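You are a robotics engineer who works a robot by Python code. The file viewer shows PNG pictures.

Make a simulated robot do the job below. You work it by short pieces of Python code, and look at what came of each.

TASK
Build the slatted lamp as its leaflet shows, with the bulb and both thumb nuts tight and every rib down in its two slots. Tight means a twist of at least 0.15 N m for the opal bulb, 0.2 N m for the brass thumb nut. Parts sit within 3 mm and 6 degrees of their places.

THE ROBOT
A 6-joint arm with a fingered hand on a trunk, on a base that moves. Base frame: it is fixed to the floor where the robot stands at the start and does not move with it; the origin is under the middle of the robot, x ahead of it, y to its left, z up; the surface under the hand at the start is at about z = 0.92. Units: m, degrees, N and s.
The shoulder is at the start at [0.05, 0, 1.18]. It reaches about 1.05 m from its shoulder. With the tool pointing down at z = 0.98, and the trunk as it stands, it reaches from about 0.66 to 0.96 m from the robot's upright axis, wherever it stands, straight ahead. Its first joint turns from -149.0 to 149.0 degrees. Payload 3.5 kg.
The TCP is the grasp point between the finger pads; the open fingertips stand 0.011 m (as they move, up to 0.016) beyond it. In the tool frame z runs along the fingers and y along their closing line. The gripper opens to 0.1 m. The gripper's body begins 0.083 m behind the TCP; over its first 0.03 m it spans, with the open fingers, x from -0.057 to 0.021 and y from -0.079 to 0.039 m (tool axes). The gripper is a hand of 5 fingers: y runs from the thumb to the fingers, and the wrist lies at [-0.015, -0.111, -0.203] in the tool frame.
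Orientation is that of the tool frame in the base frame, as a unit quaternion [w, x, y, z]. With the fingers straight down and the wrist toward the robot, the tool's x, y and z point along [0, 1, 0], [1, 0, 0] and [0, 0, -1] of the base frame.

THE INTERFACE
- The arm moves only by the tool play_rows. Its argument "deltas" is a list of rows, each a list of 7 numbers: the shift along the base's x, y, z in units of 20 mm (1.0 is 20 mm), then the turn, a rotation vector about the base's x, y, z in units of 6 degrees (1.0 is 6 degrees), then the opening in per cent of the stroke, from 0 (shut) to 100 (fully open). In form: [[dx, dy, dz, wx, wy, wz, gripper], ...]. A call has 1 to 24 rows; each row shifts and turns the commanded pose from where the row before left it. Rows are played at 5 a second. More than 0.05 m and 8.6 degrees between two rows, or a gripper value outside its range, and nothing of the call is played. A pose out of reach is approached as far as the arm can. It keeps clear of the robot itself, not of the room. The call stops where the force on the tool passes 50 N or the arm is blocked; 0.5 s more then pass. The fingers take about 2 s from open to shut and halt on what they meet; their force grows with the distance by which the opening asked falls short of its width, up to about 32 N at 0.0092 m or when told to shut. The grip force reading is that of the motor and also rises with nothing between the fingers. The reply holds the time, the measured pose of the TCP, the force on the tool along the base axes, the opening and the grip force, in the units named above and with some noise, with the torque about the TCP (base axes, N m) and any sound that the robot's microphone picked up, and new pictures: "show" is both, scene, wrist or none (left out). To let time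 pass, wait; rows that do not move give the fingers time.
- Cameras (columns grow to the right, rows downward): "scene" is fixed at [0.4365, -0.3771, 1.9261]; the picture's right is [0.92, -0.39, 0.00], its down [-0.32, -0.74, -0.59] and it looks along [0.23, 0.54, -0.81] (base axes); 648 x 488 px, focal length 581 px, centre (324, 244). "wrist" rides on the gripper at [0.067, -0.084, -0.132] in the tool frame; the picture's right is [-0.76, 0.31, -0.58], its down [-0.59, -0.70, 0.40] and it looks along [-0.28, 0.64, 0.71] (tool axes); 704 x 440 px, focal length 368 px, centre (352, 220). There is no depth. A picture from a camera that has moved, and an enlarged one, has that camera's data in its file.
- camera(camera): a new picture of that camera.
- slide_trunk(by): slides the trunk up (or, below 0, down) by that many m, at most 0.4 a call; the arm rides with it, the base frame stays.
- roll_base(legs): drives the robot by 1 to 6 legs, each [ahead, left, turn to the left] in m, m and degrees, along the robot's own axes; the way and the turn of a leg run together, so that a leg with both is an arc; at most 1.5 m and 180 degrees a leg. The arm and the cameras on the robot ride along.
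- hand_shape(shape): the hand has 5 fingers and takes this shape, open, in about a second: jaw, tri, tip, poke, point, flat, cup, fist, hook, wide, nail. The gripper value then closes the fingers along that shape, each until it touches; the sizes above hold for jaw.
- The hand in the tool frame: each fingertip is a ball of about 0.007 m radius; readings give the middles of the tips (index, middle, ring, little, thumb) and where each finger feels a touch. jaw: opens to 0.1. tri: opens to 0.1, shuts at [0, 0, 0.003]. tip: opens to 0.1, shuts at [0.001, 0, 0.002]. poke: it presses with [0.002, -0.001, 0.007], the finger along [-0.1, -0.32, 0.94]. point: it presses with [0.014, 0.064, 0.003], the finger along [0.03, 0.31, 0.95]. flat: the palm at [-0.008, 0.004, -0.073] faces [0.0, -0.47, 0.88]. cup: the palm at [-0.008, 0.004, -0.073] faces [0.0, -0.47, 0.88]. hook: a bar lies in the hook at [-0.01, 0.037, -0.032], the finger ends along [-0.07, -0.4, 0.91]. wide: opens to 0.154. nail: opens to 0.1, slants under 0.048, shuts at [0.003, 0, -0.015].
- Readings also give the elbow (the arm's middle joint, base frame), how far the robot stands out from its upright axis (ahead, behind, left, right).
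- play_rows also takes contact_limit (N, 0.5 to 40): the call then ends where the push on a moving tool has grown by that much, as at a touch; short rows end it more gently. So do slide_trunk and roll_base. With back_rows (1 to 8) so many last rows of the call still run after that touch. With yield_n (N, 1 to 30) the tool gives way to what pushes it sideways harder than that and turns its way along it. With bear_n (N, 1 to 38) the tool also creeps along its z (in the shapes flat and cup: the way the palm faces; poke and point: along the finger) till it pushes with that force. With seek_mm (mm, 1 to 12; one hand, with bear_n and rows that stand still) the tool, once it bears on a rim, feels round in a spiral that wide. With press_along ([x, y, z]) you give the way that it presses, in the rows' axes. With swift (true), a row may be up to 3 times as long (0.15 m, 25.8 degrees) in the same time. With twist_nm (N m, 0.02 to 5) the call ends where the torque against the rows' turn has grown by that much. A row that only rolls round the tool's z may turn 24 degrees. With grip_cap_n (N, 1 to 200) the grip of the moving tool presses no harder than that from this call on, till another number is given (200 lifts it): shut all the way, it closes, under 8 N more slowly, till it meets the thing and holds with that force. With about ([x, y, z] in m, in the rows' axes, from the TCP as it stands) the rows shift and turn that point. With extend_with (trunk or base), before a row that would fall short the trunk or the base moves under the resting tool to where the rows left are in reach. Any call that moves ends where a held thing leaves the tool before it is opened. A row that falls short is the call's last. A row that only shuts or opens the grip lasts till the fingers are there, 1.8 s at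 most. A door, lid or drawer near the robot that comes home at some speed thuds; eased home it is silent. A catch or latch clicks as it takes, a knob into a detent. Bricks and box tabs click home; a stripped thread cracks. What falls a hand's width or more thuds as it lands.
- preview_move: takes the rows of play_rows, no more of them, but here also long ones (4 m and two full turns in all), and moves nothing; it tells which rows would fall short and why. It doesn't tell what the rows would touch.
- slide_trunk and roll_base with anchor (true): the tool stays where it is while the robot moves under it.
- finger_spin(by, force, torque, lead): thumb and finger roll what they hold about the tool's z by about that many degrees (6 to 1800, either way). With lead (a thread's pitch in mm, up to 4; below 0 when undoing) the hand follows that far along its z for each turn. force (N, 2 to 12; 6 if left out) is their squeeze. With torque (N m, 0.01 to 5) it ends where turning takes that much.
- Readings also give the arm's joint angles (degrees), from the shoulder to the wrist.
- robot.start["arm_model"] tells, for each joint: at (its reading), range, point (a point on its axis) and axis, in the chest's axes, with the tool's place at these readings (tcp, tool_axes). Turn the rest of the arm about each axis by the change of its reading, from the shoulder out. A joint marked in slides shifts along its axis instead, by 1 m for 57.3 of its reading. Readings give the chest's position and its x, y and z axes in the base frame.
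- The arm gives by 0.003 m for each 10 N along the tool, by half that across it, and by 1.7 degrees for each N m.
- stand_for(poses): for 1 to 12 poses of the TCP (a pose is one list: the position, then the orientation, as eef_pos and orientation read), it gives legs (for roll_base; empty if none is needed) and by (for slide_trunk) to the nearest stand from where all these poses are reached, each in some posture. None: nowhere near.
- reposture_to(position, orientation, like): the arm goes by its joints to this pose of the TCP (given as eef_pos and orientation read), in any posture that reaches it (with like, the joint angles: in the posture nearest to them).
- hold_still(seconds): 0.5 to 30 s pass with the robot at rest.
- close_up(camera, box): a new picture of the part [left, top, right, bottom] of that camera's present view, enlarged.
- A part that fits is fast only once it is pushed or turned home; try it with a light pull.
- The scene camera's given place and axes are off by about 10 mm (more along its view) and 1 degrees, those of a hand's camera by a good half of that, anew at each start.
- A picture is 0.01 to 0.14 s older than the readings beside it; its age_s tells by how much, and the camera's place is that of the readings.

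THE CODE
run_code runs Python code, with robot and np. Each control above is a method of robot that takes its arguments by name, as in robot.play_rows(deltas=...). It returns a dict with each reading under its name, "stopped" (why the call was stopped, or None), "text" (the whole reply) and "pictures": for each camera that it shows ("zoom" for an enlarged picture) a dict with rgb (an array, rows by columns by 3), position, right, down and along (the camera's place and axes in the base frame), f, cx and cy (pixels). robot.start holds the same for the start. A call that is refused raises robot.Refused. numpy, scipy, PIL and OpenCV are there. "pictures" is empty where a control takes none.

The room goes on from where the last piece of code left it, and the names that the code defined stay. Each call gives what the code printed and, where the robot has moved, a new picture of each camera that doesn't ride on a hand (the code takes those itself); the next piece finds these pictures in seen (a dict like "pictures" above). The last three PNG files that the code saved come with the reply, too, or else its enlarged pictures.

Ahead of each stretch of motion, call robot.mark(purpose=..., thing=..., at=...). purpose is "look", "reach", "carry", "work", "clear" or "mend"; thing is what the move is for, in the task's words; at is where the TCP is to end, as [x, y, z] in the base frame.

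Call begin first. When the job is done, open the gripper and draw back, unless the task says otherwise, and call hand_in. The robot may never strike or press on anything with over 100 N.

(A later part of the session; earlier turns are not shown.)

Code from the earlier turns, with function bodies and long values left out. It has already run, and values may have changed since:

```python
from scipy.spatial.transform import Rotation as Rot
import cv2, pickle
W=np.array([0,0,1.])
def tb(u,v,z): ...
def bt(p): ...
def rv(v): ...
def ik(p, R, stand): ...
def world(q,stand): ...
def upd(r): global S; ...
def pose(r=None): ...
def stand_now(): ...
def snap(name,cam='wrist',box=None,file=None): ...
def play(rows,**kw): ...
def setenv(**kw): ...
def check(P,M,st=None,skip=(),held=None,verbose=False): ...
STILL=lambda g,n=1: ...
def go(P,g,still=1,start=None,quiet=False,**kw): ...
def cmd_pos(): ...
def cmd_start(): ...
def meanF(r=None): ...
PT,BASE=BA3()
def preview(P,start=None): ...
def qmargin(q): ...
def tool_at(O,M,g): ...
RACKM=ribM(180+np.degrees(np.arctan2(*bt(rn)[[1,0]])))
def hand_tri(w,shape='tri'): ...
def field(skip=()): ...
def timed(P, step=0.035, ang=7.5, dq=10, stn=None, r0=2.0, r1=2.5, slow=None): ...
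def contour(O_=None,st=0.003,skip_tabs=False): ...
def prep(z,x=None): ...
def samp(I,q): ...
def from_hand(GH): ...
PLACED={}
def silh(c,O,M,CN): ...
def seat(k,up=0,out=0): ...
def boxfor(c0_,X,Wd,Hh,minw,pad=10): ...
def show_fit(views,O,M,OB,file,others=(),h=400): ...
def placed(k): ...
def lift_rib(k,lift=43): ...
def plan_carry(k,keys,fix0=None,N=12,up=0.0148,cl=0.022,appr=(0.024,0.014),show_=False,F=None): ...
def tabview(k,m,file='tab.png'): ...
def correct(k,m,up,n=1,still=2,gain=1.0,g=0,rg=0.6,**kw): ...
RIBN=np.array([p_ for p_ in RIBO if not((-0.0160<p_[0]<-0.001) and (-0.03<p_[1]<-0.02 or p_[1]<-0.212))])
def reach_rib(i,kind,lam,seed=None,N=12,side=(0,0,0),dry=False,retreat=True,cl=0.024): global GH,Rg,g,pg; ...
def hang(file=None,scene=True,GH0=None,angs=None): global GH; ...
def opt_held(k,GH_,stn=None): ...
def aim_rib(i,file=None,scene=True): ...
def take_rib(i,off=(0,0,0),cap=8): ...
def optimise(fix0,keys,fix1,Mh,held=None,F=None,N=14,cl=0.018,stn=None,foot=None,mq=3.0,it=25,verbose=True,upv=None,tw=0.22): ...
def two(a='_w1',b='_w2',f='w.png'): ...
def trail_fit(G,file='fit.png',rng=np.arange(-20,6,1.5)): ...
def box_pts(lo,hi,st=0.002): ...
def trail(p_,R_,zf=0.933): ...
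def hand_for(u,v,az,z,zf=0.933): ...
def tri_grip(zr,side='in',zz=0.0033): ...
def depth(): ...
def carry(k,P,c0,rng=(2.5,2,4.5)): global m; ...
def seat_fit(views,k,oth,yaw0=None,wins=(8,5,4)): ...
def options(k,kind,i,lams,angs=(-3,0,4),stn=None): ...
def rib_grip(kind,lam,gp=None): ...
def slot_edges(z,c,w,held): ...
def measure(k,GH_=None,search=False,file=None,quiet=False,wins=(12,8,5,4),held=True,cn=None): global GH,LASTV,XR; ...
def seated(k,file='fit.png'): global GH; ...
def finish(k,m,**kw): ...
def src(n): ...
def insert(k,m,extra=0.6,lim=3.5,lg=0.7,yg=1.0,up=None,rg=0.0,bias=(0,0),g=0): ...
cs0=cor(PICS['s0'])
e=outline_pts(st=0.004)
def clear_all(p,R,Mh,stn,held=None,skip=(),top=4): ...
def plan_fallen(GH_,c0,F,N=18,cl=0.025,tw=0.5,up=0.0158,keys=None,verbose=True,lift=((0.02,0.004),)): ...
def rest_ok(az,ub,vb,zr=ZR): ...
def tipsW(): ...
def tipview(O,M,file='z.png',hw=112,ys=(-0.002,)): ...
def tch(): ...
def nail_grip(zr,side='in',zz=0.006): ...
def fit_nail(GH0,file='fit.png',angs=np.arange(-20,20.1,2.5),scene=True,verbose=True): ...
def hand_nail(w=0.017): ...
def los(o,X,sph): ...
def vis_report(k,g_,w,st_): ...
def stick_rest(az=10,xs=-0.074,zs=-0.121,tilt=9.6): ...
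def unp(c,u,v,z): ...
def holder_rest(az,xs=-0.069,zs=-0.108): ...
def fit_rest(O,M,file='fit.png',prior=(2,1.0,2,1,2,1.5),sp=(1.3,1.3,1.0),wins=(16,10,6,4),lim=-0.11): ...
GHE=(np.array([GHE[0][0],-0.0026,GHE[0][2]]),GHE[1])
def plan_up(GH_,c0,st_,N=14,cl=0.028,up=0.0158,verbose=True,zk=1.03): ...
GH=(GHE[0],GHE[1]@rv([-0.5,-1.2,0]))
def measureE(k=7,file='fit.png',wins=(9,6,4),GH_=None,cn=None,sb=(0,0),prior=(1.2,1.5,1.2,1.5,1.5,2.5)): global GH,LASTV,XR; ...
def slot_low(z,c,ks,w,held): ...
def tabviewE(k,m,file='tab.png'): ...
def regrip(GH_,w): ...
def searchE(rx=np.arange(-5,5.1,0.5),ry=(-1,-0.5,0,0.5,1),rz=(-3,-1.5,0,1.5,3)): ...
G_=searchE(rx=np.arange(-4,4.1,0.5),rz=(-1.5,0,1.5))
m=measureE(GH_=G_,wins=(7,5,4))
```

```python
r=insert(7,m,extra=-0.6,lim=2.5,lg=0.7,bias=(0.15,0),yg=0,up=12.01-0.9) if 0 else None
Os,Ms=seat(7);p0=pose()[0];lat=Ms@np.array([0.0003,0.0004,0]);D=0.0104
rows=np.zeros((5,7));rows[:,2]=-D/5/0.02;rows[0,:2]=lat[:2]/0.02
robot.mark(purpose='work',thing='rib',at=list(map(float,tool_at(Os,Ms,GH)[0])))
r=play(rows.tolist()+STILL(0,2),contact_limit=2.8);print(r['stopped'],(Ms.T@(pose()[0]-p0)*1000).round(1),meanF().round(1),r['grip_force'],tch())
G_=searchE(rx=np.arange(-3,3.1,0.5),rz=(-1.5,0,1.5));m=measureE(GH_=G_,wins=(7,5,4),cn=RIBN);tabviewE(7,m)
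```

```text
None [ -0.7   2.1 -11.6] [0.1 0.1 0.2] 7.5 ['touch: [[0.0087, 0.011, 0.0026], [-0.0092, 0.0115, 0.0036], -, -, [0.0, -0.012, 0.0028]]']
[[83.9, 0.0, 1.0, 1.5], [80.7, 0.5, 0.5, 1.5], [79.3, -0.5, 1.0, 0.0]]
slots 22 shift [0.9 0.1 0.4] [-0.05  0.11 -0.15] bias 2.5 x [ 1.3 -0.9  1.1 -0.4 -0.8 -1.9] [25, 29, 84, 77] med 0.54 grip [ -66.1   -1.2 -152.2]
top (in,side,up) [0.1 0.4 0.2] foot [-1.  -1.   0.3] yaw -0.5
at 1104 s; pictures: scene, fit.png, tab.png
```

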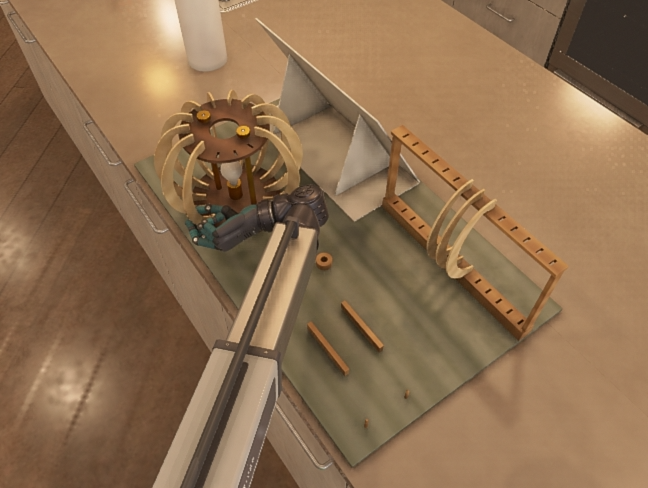

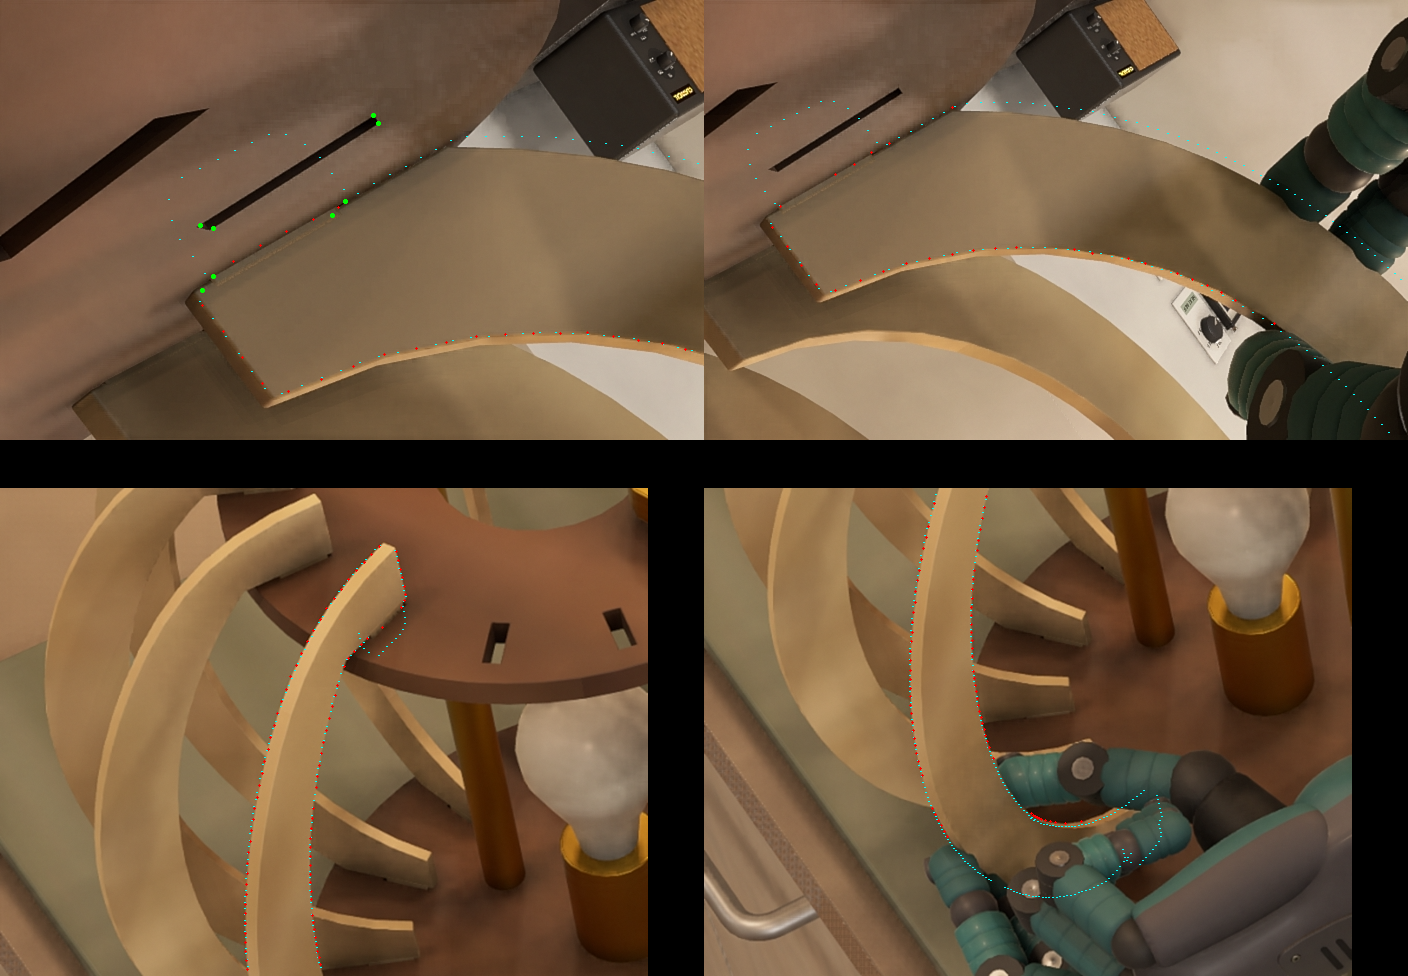

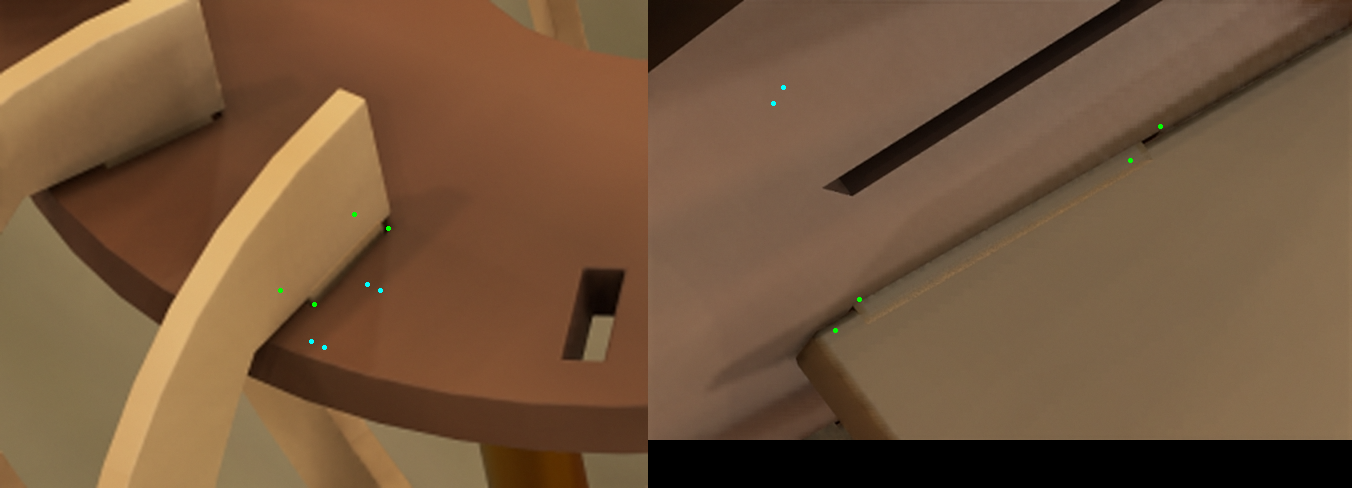

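```python
p,R=pose();robot.mark(purpose='clear',thing='rib',at=list(map(float,p-R[:,2]*0.04)))
r=play(STILL(33,2));print(r['width'],np.array(S['fingertips'])[[0,1,4]]*1000,tch(),S['contact_force'])
def seat_scene(k,file='fit.png',extra=()):
    Os,Ms=seat(k);Xr=Os+np.c_[e[:,0],0*e[:,0],e[:,1]]@Ms.T;oth=[o for j,o in PLACED.items() if j!=k]
    vs=[prep(snap('_s1',cam='scene',box=boxfor(cs0,Xr[e[:,1]>-0.1],648,488,72,8))),prep(snap('_s2',cam='scene',box=boxfor(cs0,Xr[e[:,1]<-0.06],648,488,96,6)))]+list(extra)
    O,M,OB,x=seat_fit(vs,k,oth)
    if file: show_fit(vs,O,M,OB,file)
    return x
x=seat_scene(7);placed(7)
```

```text
0.0326 [[  8.2  22.6   4.1]
 [ -9.3  22.6   3.8]
 [  0.  -23.6   3.1]] [] [-0.3, -0.2, 0.8]
seat k=7: yaw -0.9 up 0.5 in -0.1 side 0.2 tilt 0.06 -0.13 inliers 190/218
at 1106 s; pictures: scene, fit.png
```

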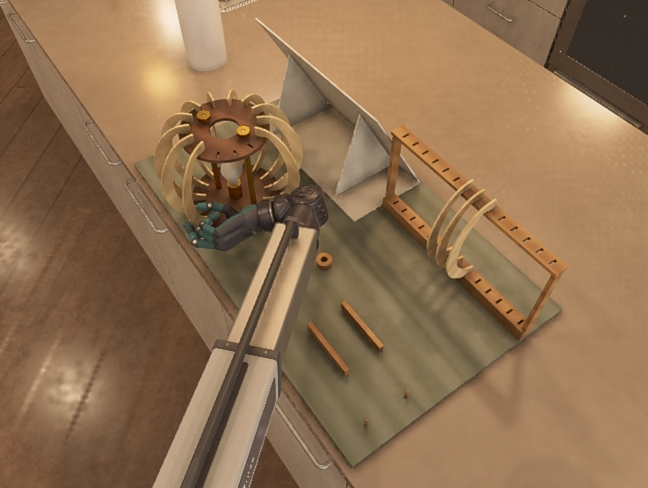

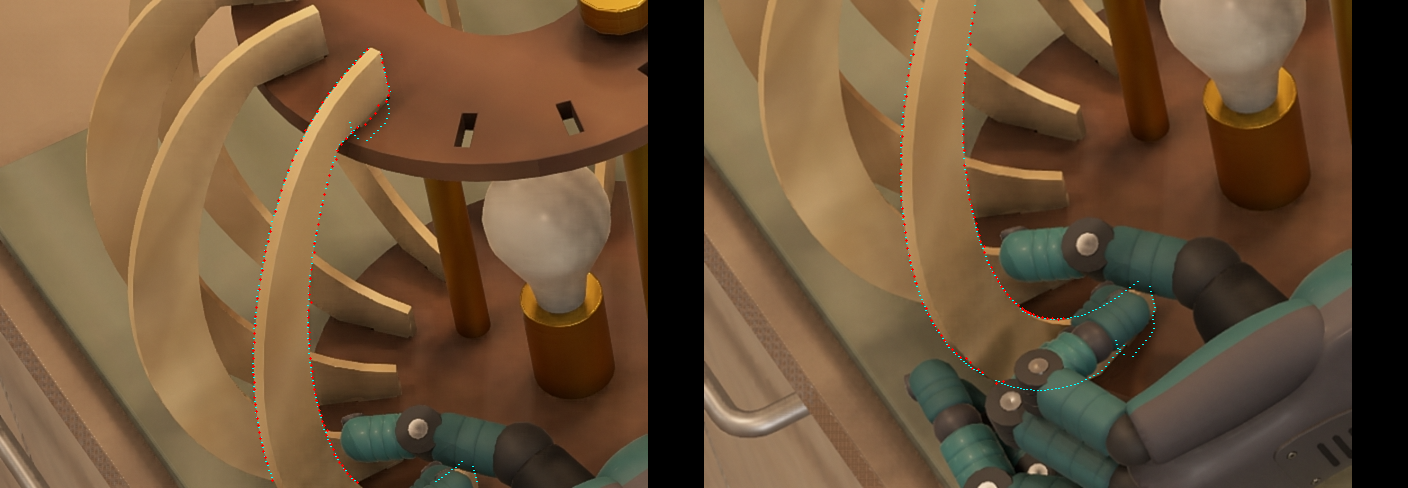

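```python
def with_placed(ks,fn):
    for k in ks: placed(k)
    try: fn()
    finally:
        for k in ks: PLACED.pop(k);setenv(**{f'L{k}':None})
print('k10 first');options(10,'B',9,(24,30))
print('k9 after 10');with_placed([10],lambda:options(9,'B',8,(24,30)))
print('k8 last');with_placed([10,9],lambda:(options(8,'B',7,(24,30)),options(8,'A',7,(24,30))))
print('k8 first');options(8,'A',7,(24,30));options(8,'B',7,(24,30))
print('k9 last');with_placed([10,8],lambda:(options(9,'B',8,(24,30)),options(9,'A',8,(30,))))
```

```text
k10 first
10 B 24 pick 14.2 [-3: m 33.6 w-64% s 53 c9L11] [0: m 33.8 wV75% s 50 c9L11] [4: m 34.0 wV89% s 44 c9L11]
10 B 30 pick 18.3 [-3: m 33.8 wV92% s 40 c10L11] [0: m 33.2 wV100% s 36 c10L11] [4: m 32.4 wV100% s 30 c10L11]
k9 after 10
9 B 24 pick 12.7 [-3: m 33.3 w-64% s110 c10L10] [0: m 33.0 wV75% s108 c9L10] [4: m 31.4 wV89% s106 c9L10]
9 B 30 pick 17.0 [-3: m 29.5 wV92% s105 c10L10] [0: m 28.3 wV100% s103 c10L10] [4: m 26.8 wV100% s100 c10L10]
k8 last
8 B 24 pick 9.4 [-3: m 22.1 w-33% s150 c10L9] [0: m 23.8 wV36% s150 c9L9] [4: m 26.2 wV47% s150 c9L9]
8 B 30 pick 13.6 [-3: m 26.8 w-61% s153 c10L9] [0: m 28.5 w-53% s153 c10L9] [4: m 30.8 w-58% s154 c10L9]
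8 A 24 pick 11.7 [-3: m 10.8 wV100% s  8 c5L7] [0: m 10.5 wV100% s  7 c5L7] [4: m 10.0 wV100% s  5 c5L7]
8 A 30 pick 18.9 [-3: m 18.3 wV100% s  9 c6L7] [0: m 17.9 wV100% s  8 c6L7] [4: m 18.1 wV100% s  8 c6L7]
k8 first
8 A 24 pick 11.7 [-3: m 10.8 wV100% s  8 c5L7] [0: m 10.5 wV100% s  7 c5L7] [4: m 10.0 wV100% s  5 c5L7]
8 A 30 pick 18.9 [-3: m 18.3 wV100% s  9 c6L7] [0: m 17.9 wV100% s  8 c6L7] [4: m 18.1 wV100% s  8 c6L7]
8 B 24 pick 9.4 [-3: m 22.1 w-33% s150 c12L7] [0: m 23.8 wV36% s150 c12L7] [4: m 26.2 wV47% s150 c13L7]
8 B 30 pick 13.6 [-3: m 26.8 w-61% s153 c13L7] [0: m 28.5 w-53% s153 c13L7] [4: m 30.8 w-58% s154 c14L7]
k9 last
9 B 24 pick 12.7 [-3: m 33.3 w-33% s110 c10L10] [0: m 33.0 wV36% s108 c9L10] [4: m 31.4 wV47% s106 c9L10]
9 B 30 pick 17.0 [-3: m 29.5 w-61% s105 c10L10] [0: m 28.3 w-53% s103 c10L10] [4: m 26.8 w-58% s100 c10L10]
9 A 30 pick 18.3 [-3: m 15.9 wV100% s 35 c6L8] [0: m 14.6 wV100% s 32 c6L8] [4: m 12.8 wV100% s 29 c6L8]
at 1106 s; pictures: none, as the robot has not moved
```

```python
g=rib_grip('B',30);pg,Rg=tool_at(PT['rib9']-W*0.0005,RACKM,g);F=field();c0=cmd_start();p,R=c0;y=Rg[:,1]*0.001
ob=-seat(7)[1][:,0]
fix0=[c0,(p-R[:,2]*0.012+ob*0.001,R),(p-R[:,2]*0.03+ob*0.004+W*0.003,R)]
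end=[(pg-Rg[:,2]*0.038+y,Rg),(pg-Rg[:,2]*0.016+y,Rg)];stn=stand_now();q0=ik(*fix0[-1],stn)[0];q1=ik(*end[0],stn)[0];print(q0.round(0),q1.round(0))
seed=[(tb(*uvz),world(q0+(q1-q0)*f,stn)[1]) for f,uvz in ((0.2,(0.62,0.17,1.07)),(0.45,(0.71,0.07,1.13)),(0.75,(0.82,-0.02,1.19)))]
Pw,Q,cst=optimise(fix0,seed,end,hand_tri(0.025),F=F,N=16,cl=0.032,verbose=False)
P=timed(Pw,step=0.04,ang=8.3,dq=11);Qs,Cl=check(P,hand_tri(0.02));print(cst,len(P))
for (p_,R_),q,c in zip(P,Qs,Cl): print(bt(p_),q.round(0)[[0,1,3,4,5,6]],round(qmargin(q)),int(c[0]*1000),c[1:])
print(preview(P if len(P)<=24 else P[:4]+P[5:-4:2]+P[-4:],c0)['text'][:24])
```

```text
[ -25.   79.    0.   14.   75. -108.  146.] [-15. 103.   0.  13. -47. -97. 123.]
n 19 qmin [ -26.2   78.8   11.9  -46.5 -112.   122.8] qmax [-14.9 106.2  14.5  75.  -95.4 146.3] dq 8.4 clear (0.0012, 'L7', 't2') at 0
7.413723219810808 19
[0.5677 0.2897 1.0197] [ -26.   79.   15.   75. -106.  146.] 9 1 ('L7', 't2')
[0.5777 0.2624 1.0242] [ -24.   79.   14.   73. -108.  146.] 7 28 ('L7', 'f12')
[0.599  0.232  1.0374] [ -22.   82.   13.   67. -110.  144.] 5 60 ('L11', 'cam')
[0.6207 0.2059 1.0512] [ -20.   86.   13.   59. -111.  142.] 4 82 ('L11', 'cam')
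[0.6415 0.1826 1.0647] [ -18.   89.   12.   51. -111.  141.] 4 96 ('ring', 't1')
[0.6621 0.1603 1.078 ] [ -17.   92.   12.   44. -112.  139.] 3 100 ('rack', 'cam')
[0.6828 0.1384 1.0914] [ -17.   95.   12.   36. -112.  138.] 3 91 ('rack', 'cam')
[0.7038 0.1166 1.105 ] [ -16.   98.   12.   28. -112.  136.] 3 94 ('rack', 'cam')
[0.725  0.0947 1.1186] [ -16.  100.   12.   20. -112.  135.] 3 107 ('rack', 'cam')
[0.7467 0.0725 1.1323] [ -16.  102.   12.   12. -112.  133.] 3 135 ('rib7', 'palm')
[0.7686 0.0502 1.1459] [ -16.  104.   12.    3. -111.  131.] 4 118 ('rib7', 'f00')
[0.7908 0.0278 1.1593] [ -16.  105.   12.   -5. -111.  130.] 4 98 ('rib7', 'f01')
[0.813  0.0054 1.1722] [ -16.  106.   12.  -13. -109.  128.] 6 78 ('rib7', 'f02')
[ 0.8353 -0.0168  1.1842] [ -17.  106.   12.  -22. -108.  126.] 7 64 ('rib7', 'f02')
[ 0.8579 -0.0388  1.1946] [ -16.  106.   13.  -30. -105.  125.] 10 54 ('rib8', 'f02')
[ 0.8813 -0.0605  1.2023] [ -16.  105.   13.  -38. -102.  124.] 13 46 ('rib9', 'f02')
[ 0.9089 -0.0817  1.2002] [-16. 103.  13. -45. -98. 123.] 17 32 ('rib8', 't2')
[ 0.9241 -0.0846  1.1834] [-15. 102.  13. -46. -96. 123.] 19 12 ('rib8', 't2')
[ 0.9271 -0.0845  1.176 ] [-15. 101.  13. -46. -95. 124.] 20 6 ('rib8', 't2')
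every row is in reach
fi
at 1106 s; pictures: scene
```

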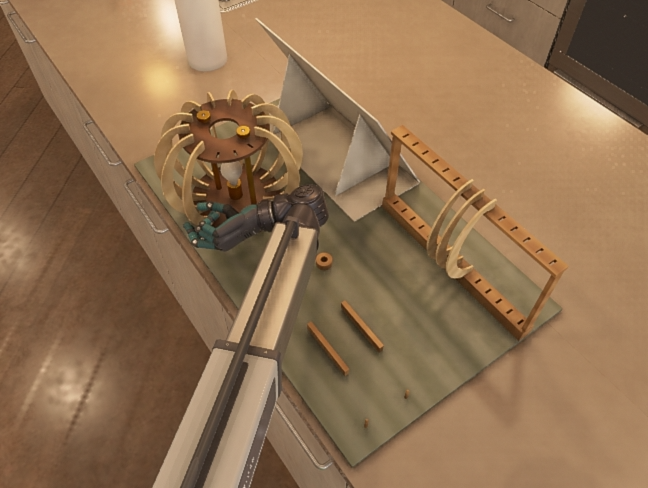

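```python
robot.mark(purpose='reach',thing='rib',at=list(map(float,pg)))
r=go(P,[33]*3+[9.5]*(len(P)-3),still=1,start=c0,grip_cap_n=8);print('tips y',np.array(S['fingertips'])[[0,1,4],1]*1000)
d,yw=aim_rib(9,'fit.png')
```

```text
t 1109.9 stop None at [ 0.928  -0.085   1.1769] err mm [ 0.9 -0.5  0.9] deg [-0.01 -0.08  0.22] F [ 0.5  1.1 -0.1] w 0.0107 gf 0.1
tips y [ 11.7  12.1 -11.9]
rib seen at [ 0.4 -0.8  1.1] yaw -0.6 inl 174 [95, 143]
at 1110 s; pictures: scene, fit.png
```

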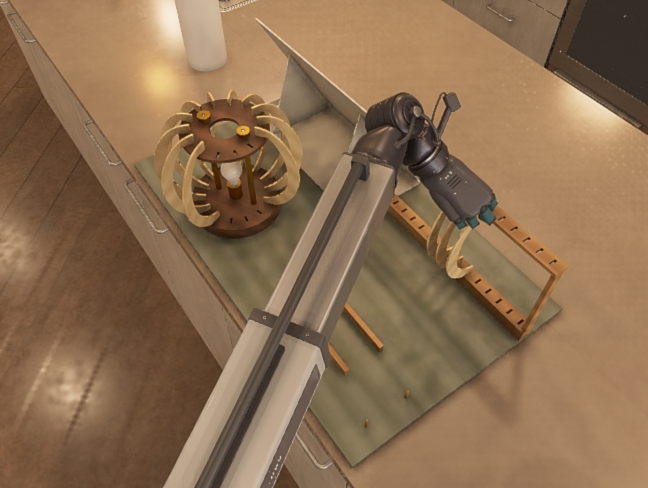

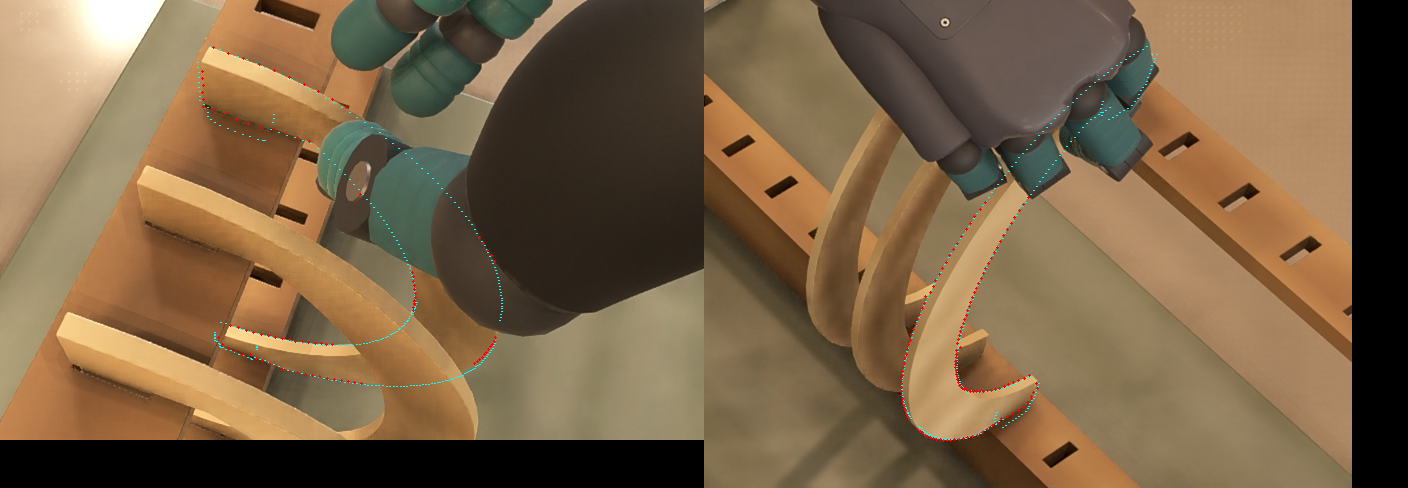

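```python
take_rib(9,off=(-1.0,-0.5,-0.6))
lift_rib(10)
hang('fit.png',GH0=(g[0]+np.array([-0.0014,0,0.0]),g[1]));depth();opt_held(10,GH)
P,c0,ok=plan_carry(10,[(0.82,-0.04,0.045,205),(0.74,0.08,0.04,245),(0.71,0.19,0.035,275)],show_=True,N=14,up=0.0158,appr=(0.026,0.018),cl=0.028);print(ok)
```

```text
near [ 9.1  8.  -8. ] 5.8 1112.4
t 1113.3 None at [ 0.9339 -0.0834  1.1625] F [0.5 0.5 0. ] T [-0.05 -0.01 -0.01] w 0.0069 gf 8.3 ['touch: [[0.0082, 0.0022, 0.0017], [-0.0091, 0.0026, 0.0027], -, -, [0.0012, -0.0018, 0.0014]]']
[ 7.8  7.5 -7. ]
t 1115.4 None at [ 0.9327 -0.0842  1.2062] F [-0.2  0.   0.1] T [-0.   -0.01 -0.01] w 0.0065 gf 8.3 ['touch: [[0.0094, 0.0023, 0.0022], [-0.0077, 0.0021, 0.0036], -, -, [-0.0002, -0.0019, 0.0016]]']
rib fit n [99, 142] med 0.31 x [ 0.26  0.68  0.18 -0.07  0.28  1.36]
tips angle 7.6 best 5.8 hangs [ 4.2 -0.9 -4. ] [113.4   1.5  -1.    0. ] grip at [-33.5  -0.4  -9.7]
tips in rib [[-24.9, -9.4, -6.9], [-40.1, -9.0, -17.4], [-32.9, 6.5, -12.6]] depth below the edge [3.3 5.3 5.1]
10 marg [np.float64(31.8), np.float64(31.1)] [-32. 101.   0.   8.  -1. -51.  40.] wrist foot [296. 413.] VIS scene [0.033 0.103] (0.0029, 'ring', 'f02')
n 22 qmin [ -32.2  102.1    3.7  -53.4 -100.1   38.7] qmax [-15.1 110.1  13.5   0.6 -52.7 122.5] dq 6.3 clear (0.0048, 'ring', 'held') at 21
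cost 9.8 margins [18, 16, 15, 15, 19, 23, 23, 20, 18, 16, 15, 15, 15, 16, 18, 20, 23, 26, 29, 31, 32, 32]
clear [8, 8, 21, 49, 43, 37, 42, 53, 64, 83, 91, 88, 78, 76, 75, 71, 56, 46, 27, 13, 7, 4]
every row is in reach

[ 0.9593 -0.086   1.2171] phi 176 foot [ 0.9543 -0.0692  0.9956]
[ 0.9088 -0.089   1.2245] phi 177 foot [ 0.9029 -0.082   1.0025]
[ 0.8662 -0.0881  1.2295] phi -172 foot [ 0.857  -0.1026  1.0079]
[ 0.8405 -0.0531  1.2349] phi -158 foot [ 0.8308 -0.062   1.0131]
[ 0.8184 -0.0099  1.2393] phi -143 foot [ 0.809  -0.0166  1.0174]
[0.7961 0.0389 1.2426] phi -129 foot [0.7881 0.0316 1.0206]
[0.7727 0.0919 1.244 ] phi -114 foot [0.7671 0.0833 1.0221]
[0.7476 0.1502 1.2421] phi -100 foot [0.7453 0.1416 1.0201]
[0.7235 0.2093 1.2333] phi -87 foot [0.7242 0.2024 1.0112]
[0.7048 0.2636 1.2093] phi -78 foot [0.7069 0.2563 0.9873]
[0.6973 0.2923 1.1899] phi -77 foot [0.6995 0.2835 0.9679]
False
at 1115 s; pictures: scene, fit.png
```

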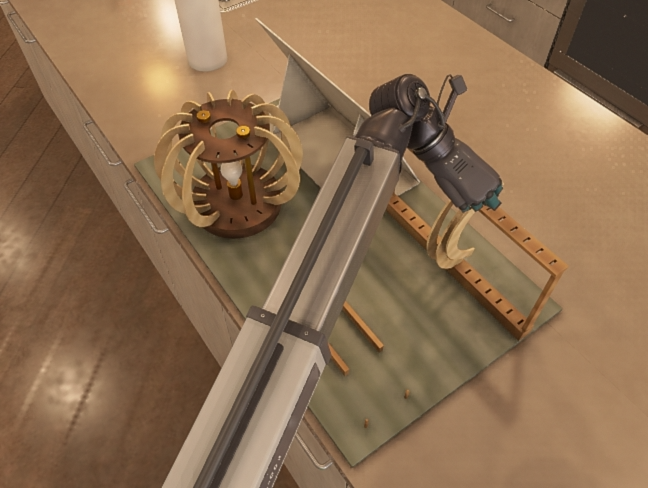

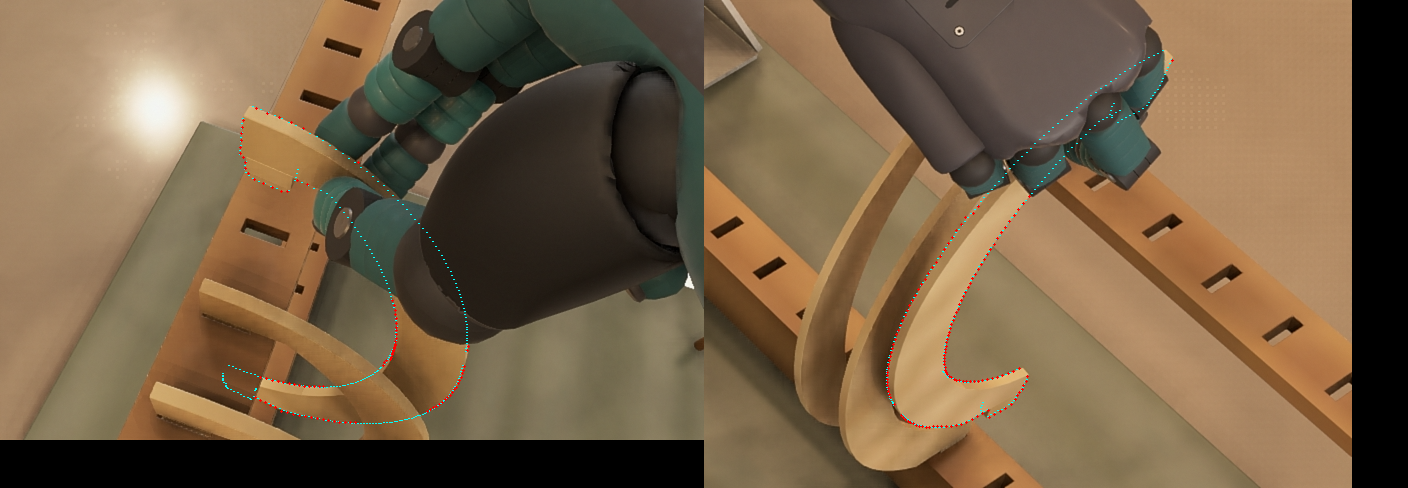

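```python
carry(10,P,c0);tabview(10,m)
```

```text
t 1120.3 stop None at [0.7045 0.2639 1.1772] err mm [-0.1  0.4 -0.8] deg [-0.35 -0.08 -0.01] F [0.6 1.2 0.2] w 0.0014 gf 8.2
[-32.2, 102.1, 0.0, 8.3, -0.6, -53.0, 40.0] [ 8.8  6.9 -7.9]
slots [(8, 8), (14, 0), (21, 0)] shift [1.3 1.1 0.2] rot [-0.12 -0.09  0.25] | rib n [140, 98, 67, 110] med 0.51 grip [-33.1   0.2  -9.7]
top (in,side,up) [ 0.4 -1.8 14.9] foot [ 0.5 -8.4 15. ] yaw 2.5
tips in rib [[-24.0, -8.3, -7.4], [-38.0, -7.1, -16.1], [-32.7, 8.0, -11.9]] depth below the edge [4.  5.4 4.6]
at 1120 s; pictures: scene, fit.png, tab.png
```

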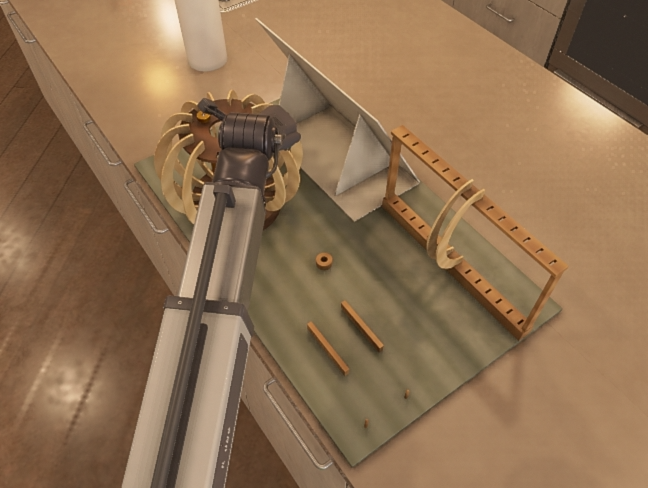

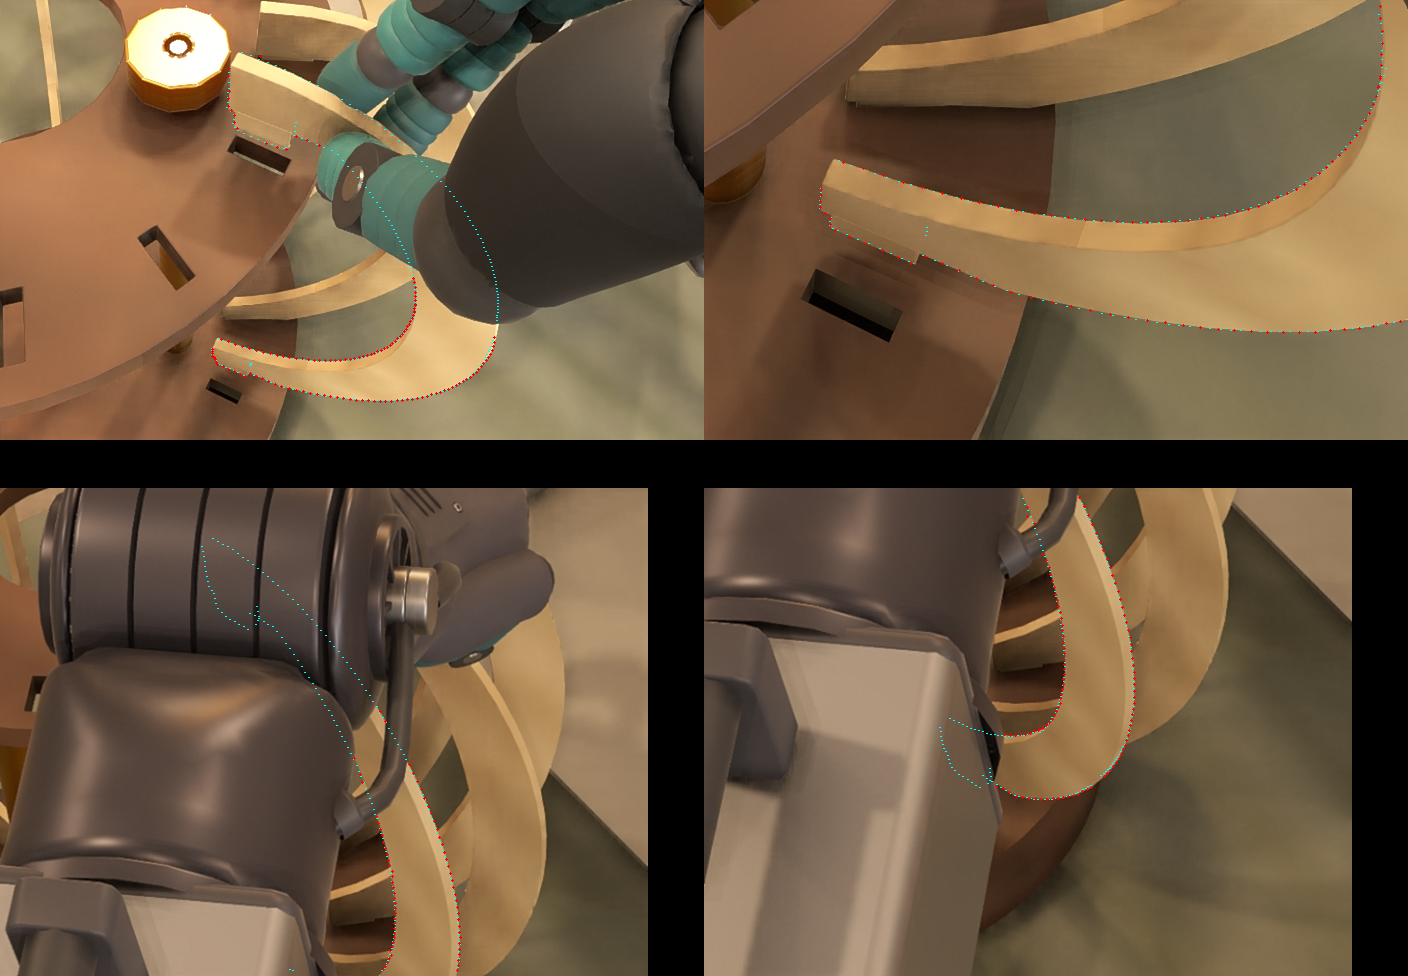

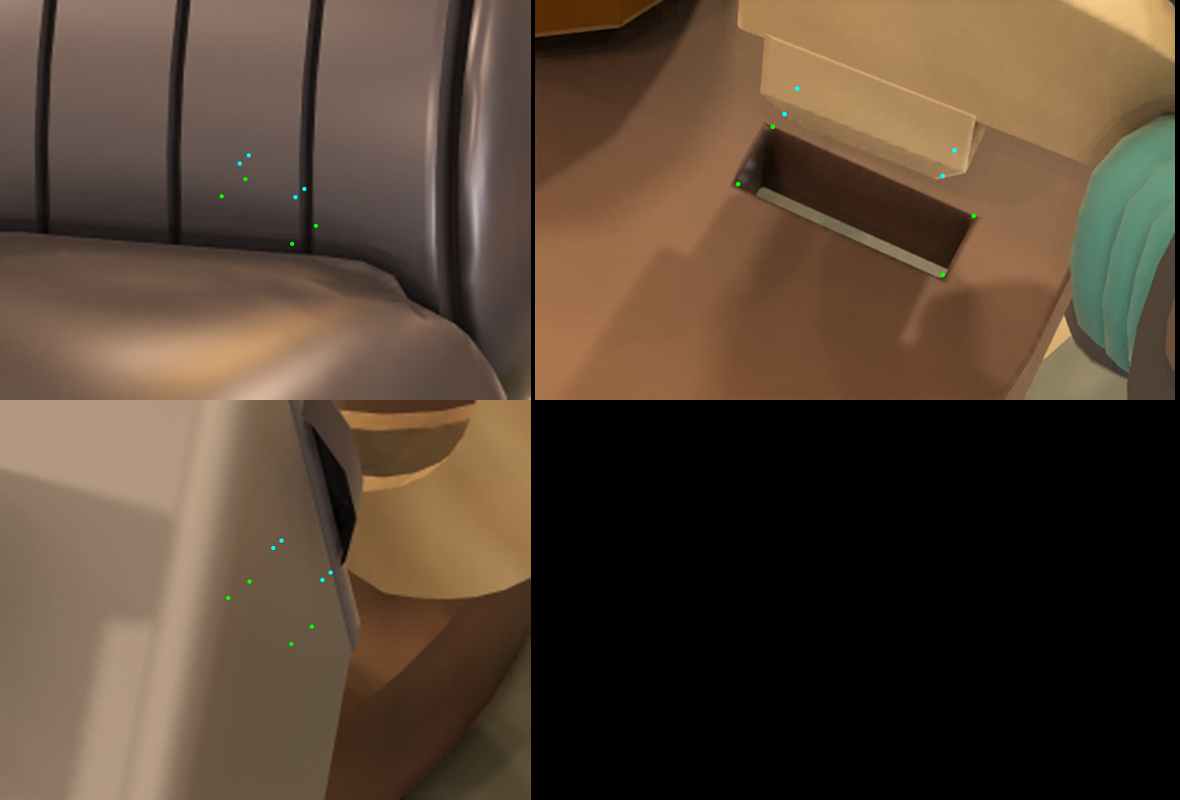

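```python
correct(10,m,0.0118,n=2,gain=0.92,rg=0.3)
m=measure(10,search=dict(rng=(2,1.5,3)),file='fit.png');tabview(10,m);depth()
```

```text
moved [-2.  -0.7 -3. ] [-0.39  1.76 -2.34]  gf 7.6 t 1121.2
slots [(10, 0), (17, 0)] shift [ 0.2  0.7 -0.7] rot [ 0.01 -0.17  0.15] | rib n [142, 99, 68, 112] med 0.45 grip [-33.3  -0.1 -10.6]
top (in,side,up) [ 0.1  1.7 12.5] foot [ 0.7  1.  12.5] yaw 0.4
tips in rib [[-24.2, -8.6, -8.3], [-38.2, -7.4, -17.0], [-32.8, 7.7, -12.8]] depth below the edge [4.9 6.1 5.3]
at 1121 s; pictures: scene, fit.png, tab.png
```

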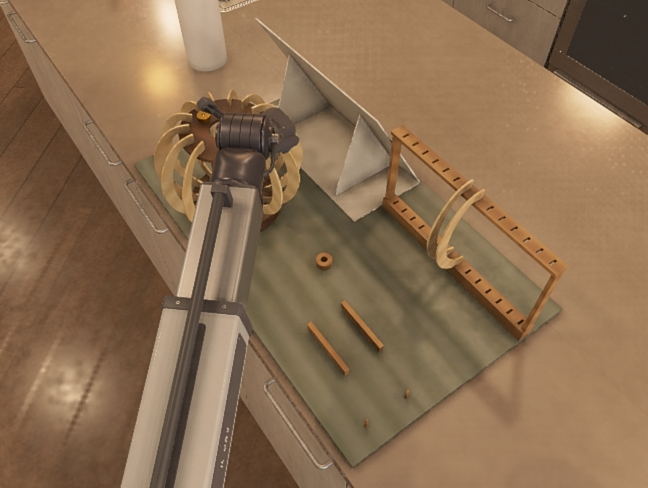

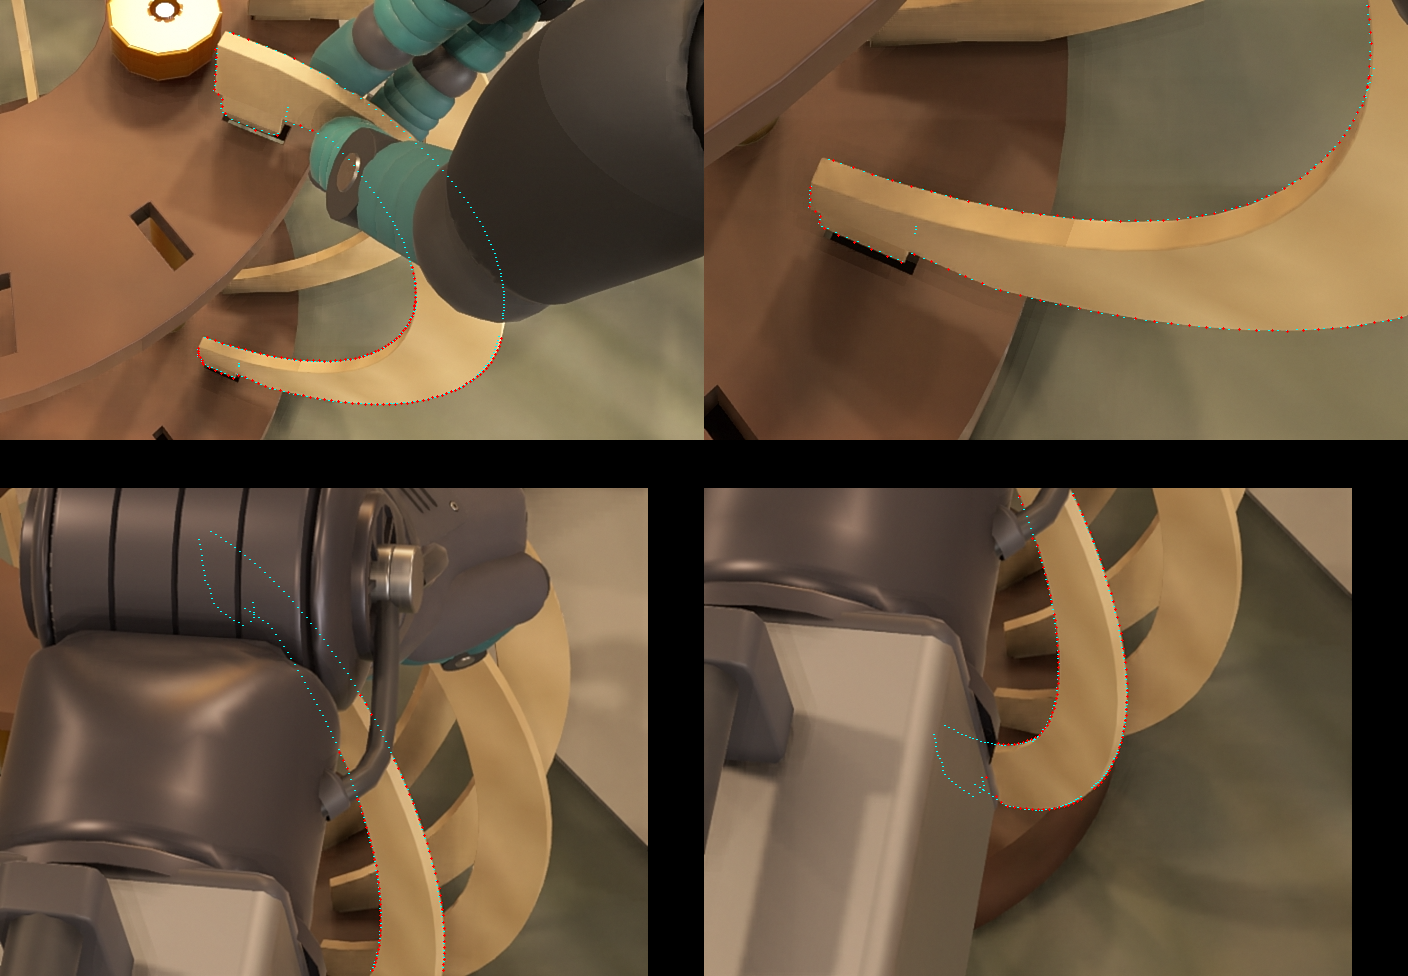

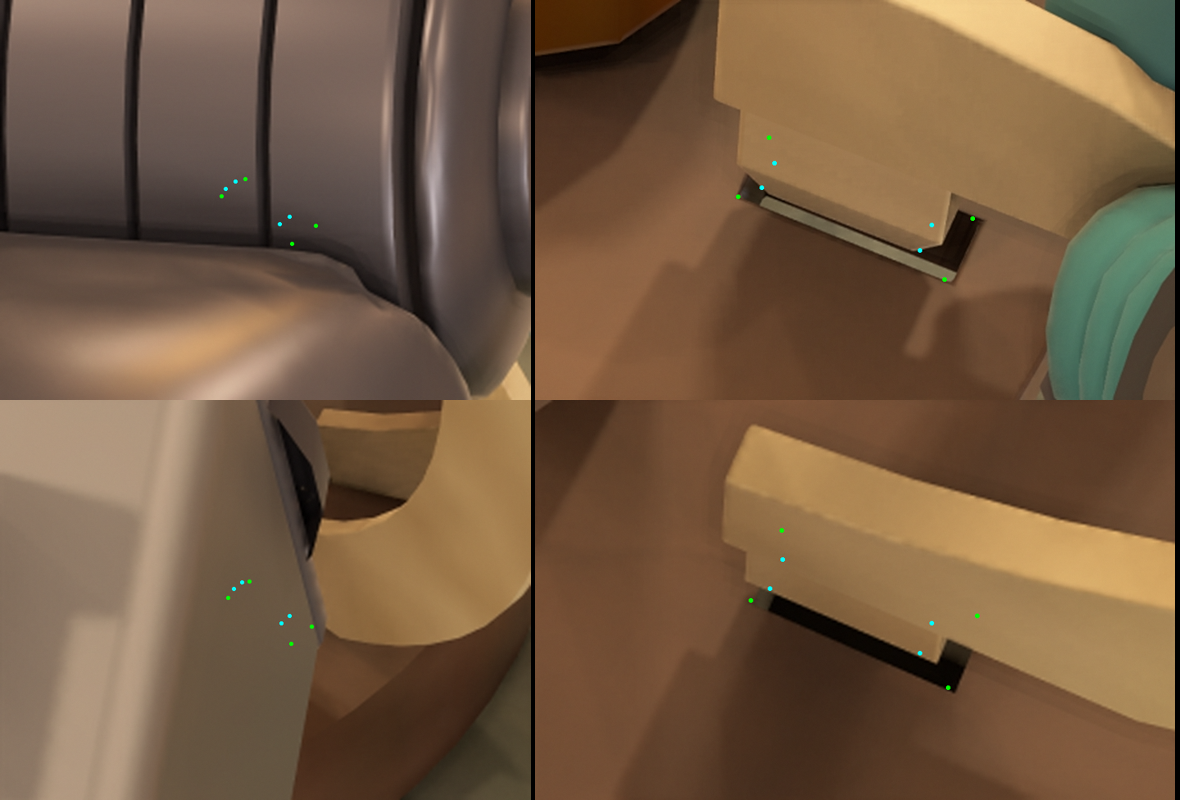

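```python
print(seat(10)[1].T@(pose()[0]-cmd_pos())*1000)
x=finish(10,m,extra=-0.4,lg=0.85);print(S['contact_force'])
```

```text
[ 0.1635  0.4526 -0.0121]
insert 12.1 went [ -0.9  -1.4 -11.6] full way F [-0.2  0.5 -0.7] gf 7.7 t 1123.0 []
open [ 14.2  13.  -13.5]
seat k=10: yaw 0.1 up 0.6 in -0.4 side -0.1 tilt 0.00 -0.20 inliers 344/386
tips in rib frame [[-23.0, -13.1, -8.5], [-39.0, -12.8, -16.7], [-32.3, 14.1, -12.7]]
[0.3, -0.5, 0.0]
at 1125 s; pictures: scene, fit.png
```

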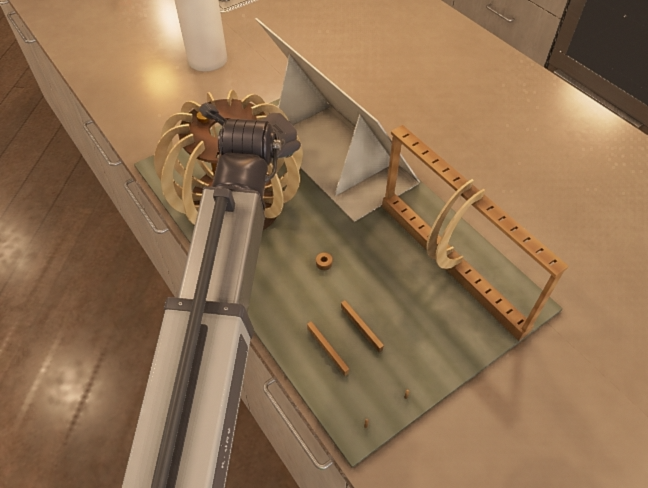

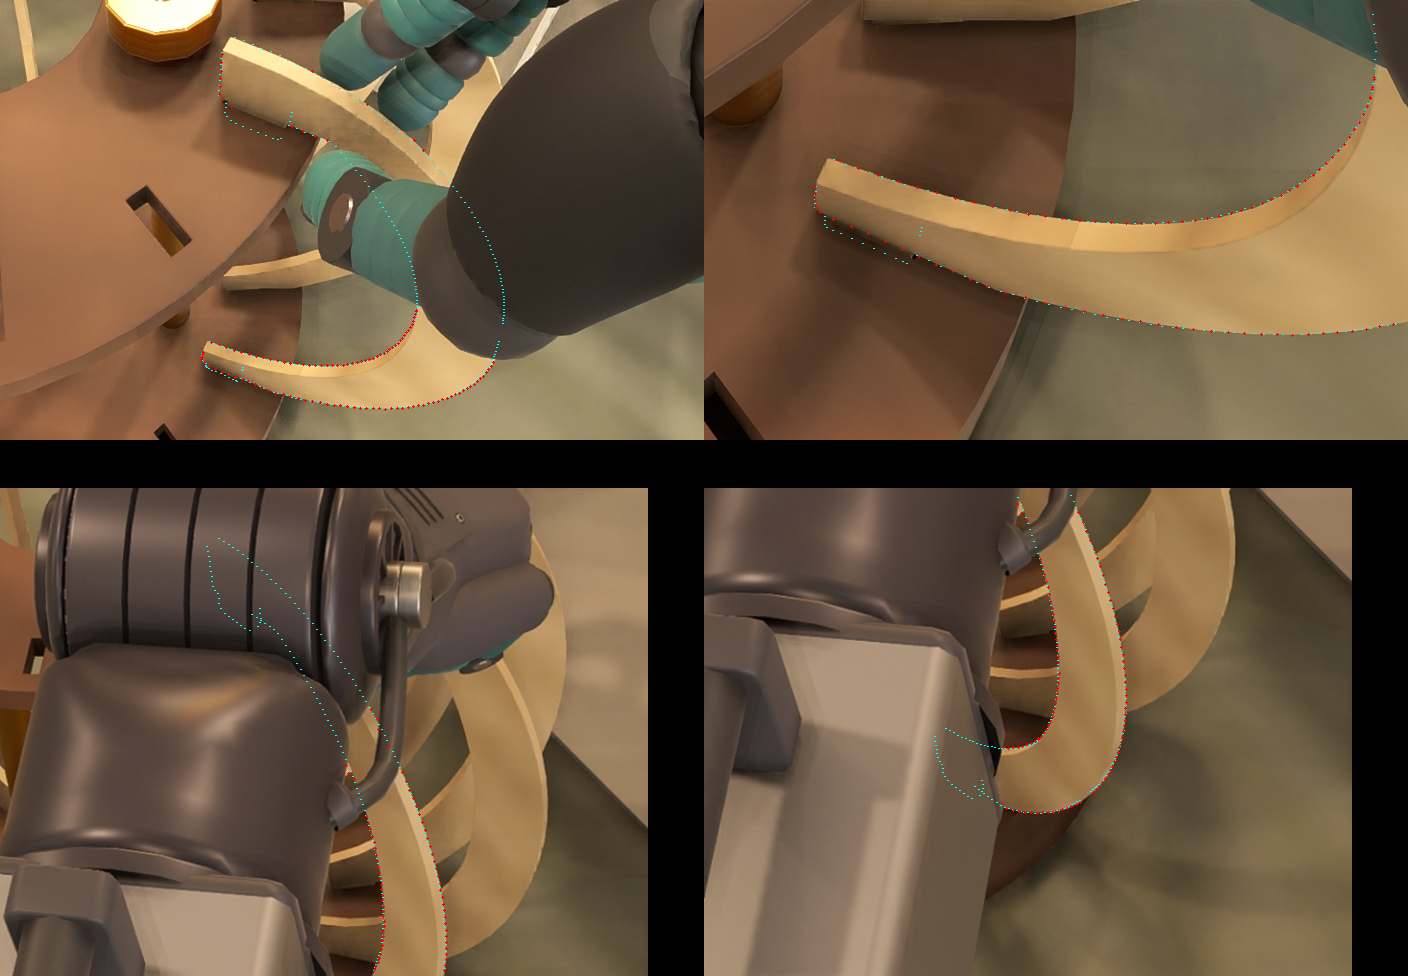

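```python
r=reach_rib(8,'B',30)
d,yw=aim_rib(8,'fit.png')
```

```text
n 13 qmin [-30.2 103.1   8.3 -46.2 -97.8  50.4] qmax [-17.6 108.5  13.4  -5.8 -61.9 122.9] dq 6.7 clear (0.032, 'rib8', 'f12') at 12
cost 6.1 margin 17.2 rows 17 clear [50, 73, 95, 108, 105, 108, 116, 105, 89, 76, 63, 52, 32] zmax 1.223
t 1128.4 stop None at [ 0.9275 -0.0565  1.1775] err mm [0.6 0.1 1.5] deg [-0.25 -0.17 -0.67] F [-0.4  0.6  0.1] w 0.0086 gf 0.1
tips y [ 11.8  11.8 -12.8]
rib seen at [-0.1 -0.3  0.3] yaw 0.2 inl 216 [96, 153]
at 1128 s; pictures: scene, fit.png
```

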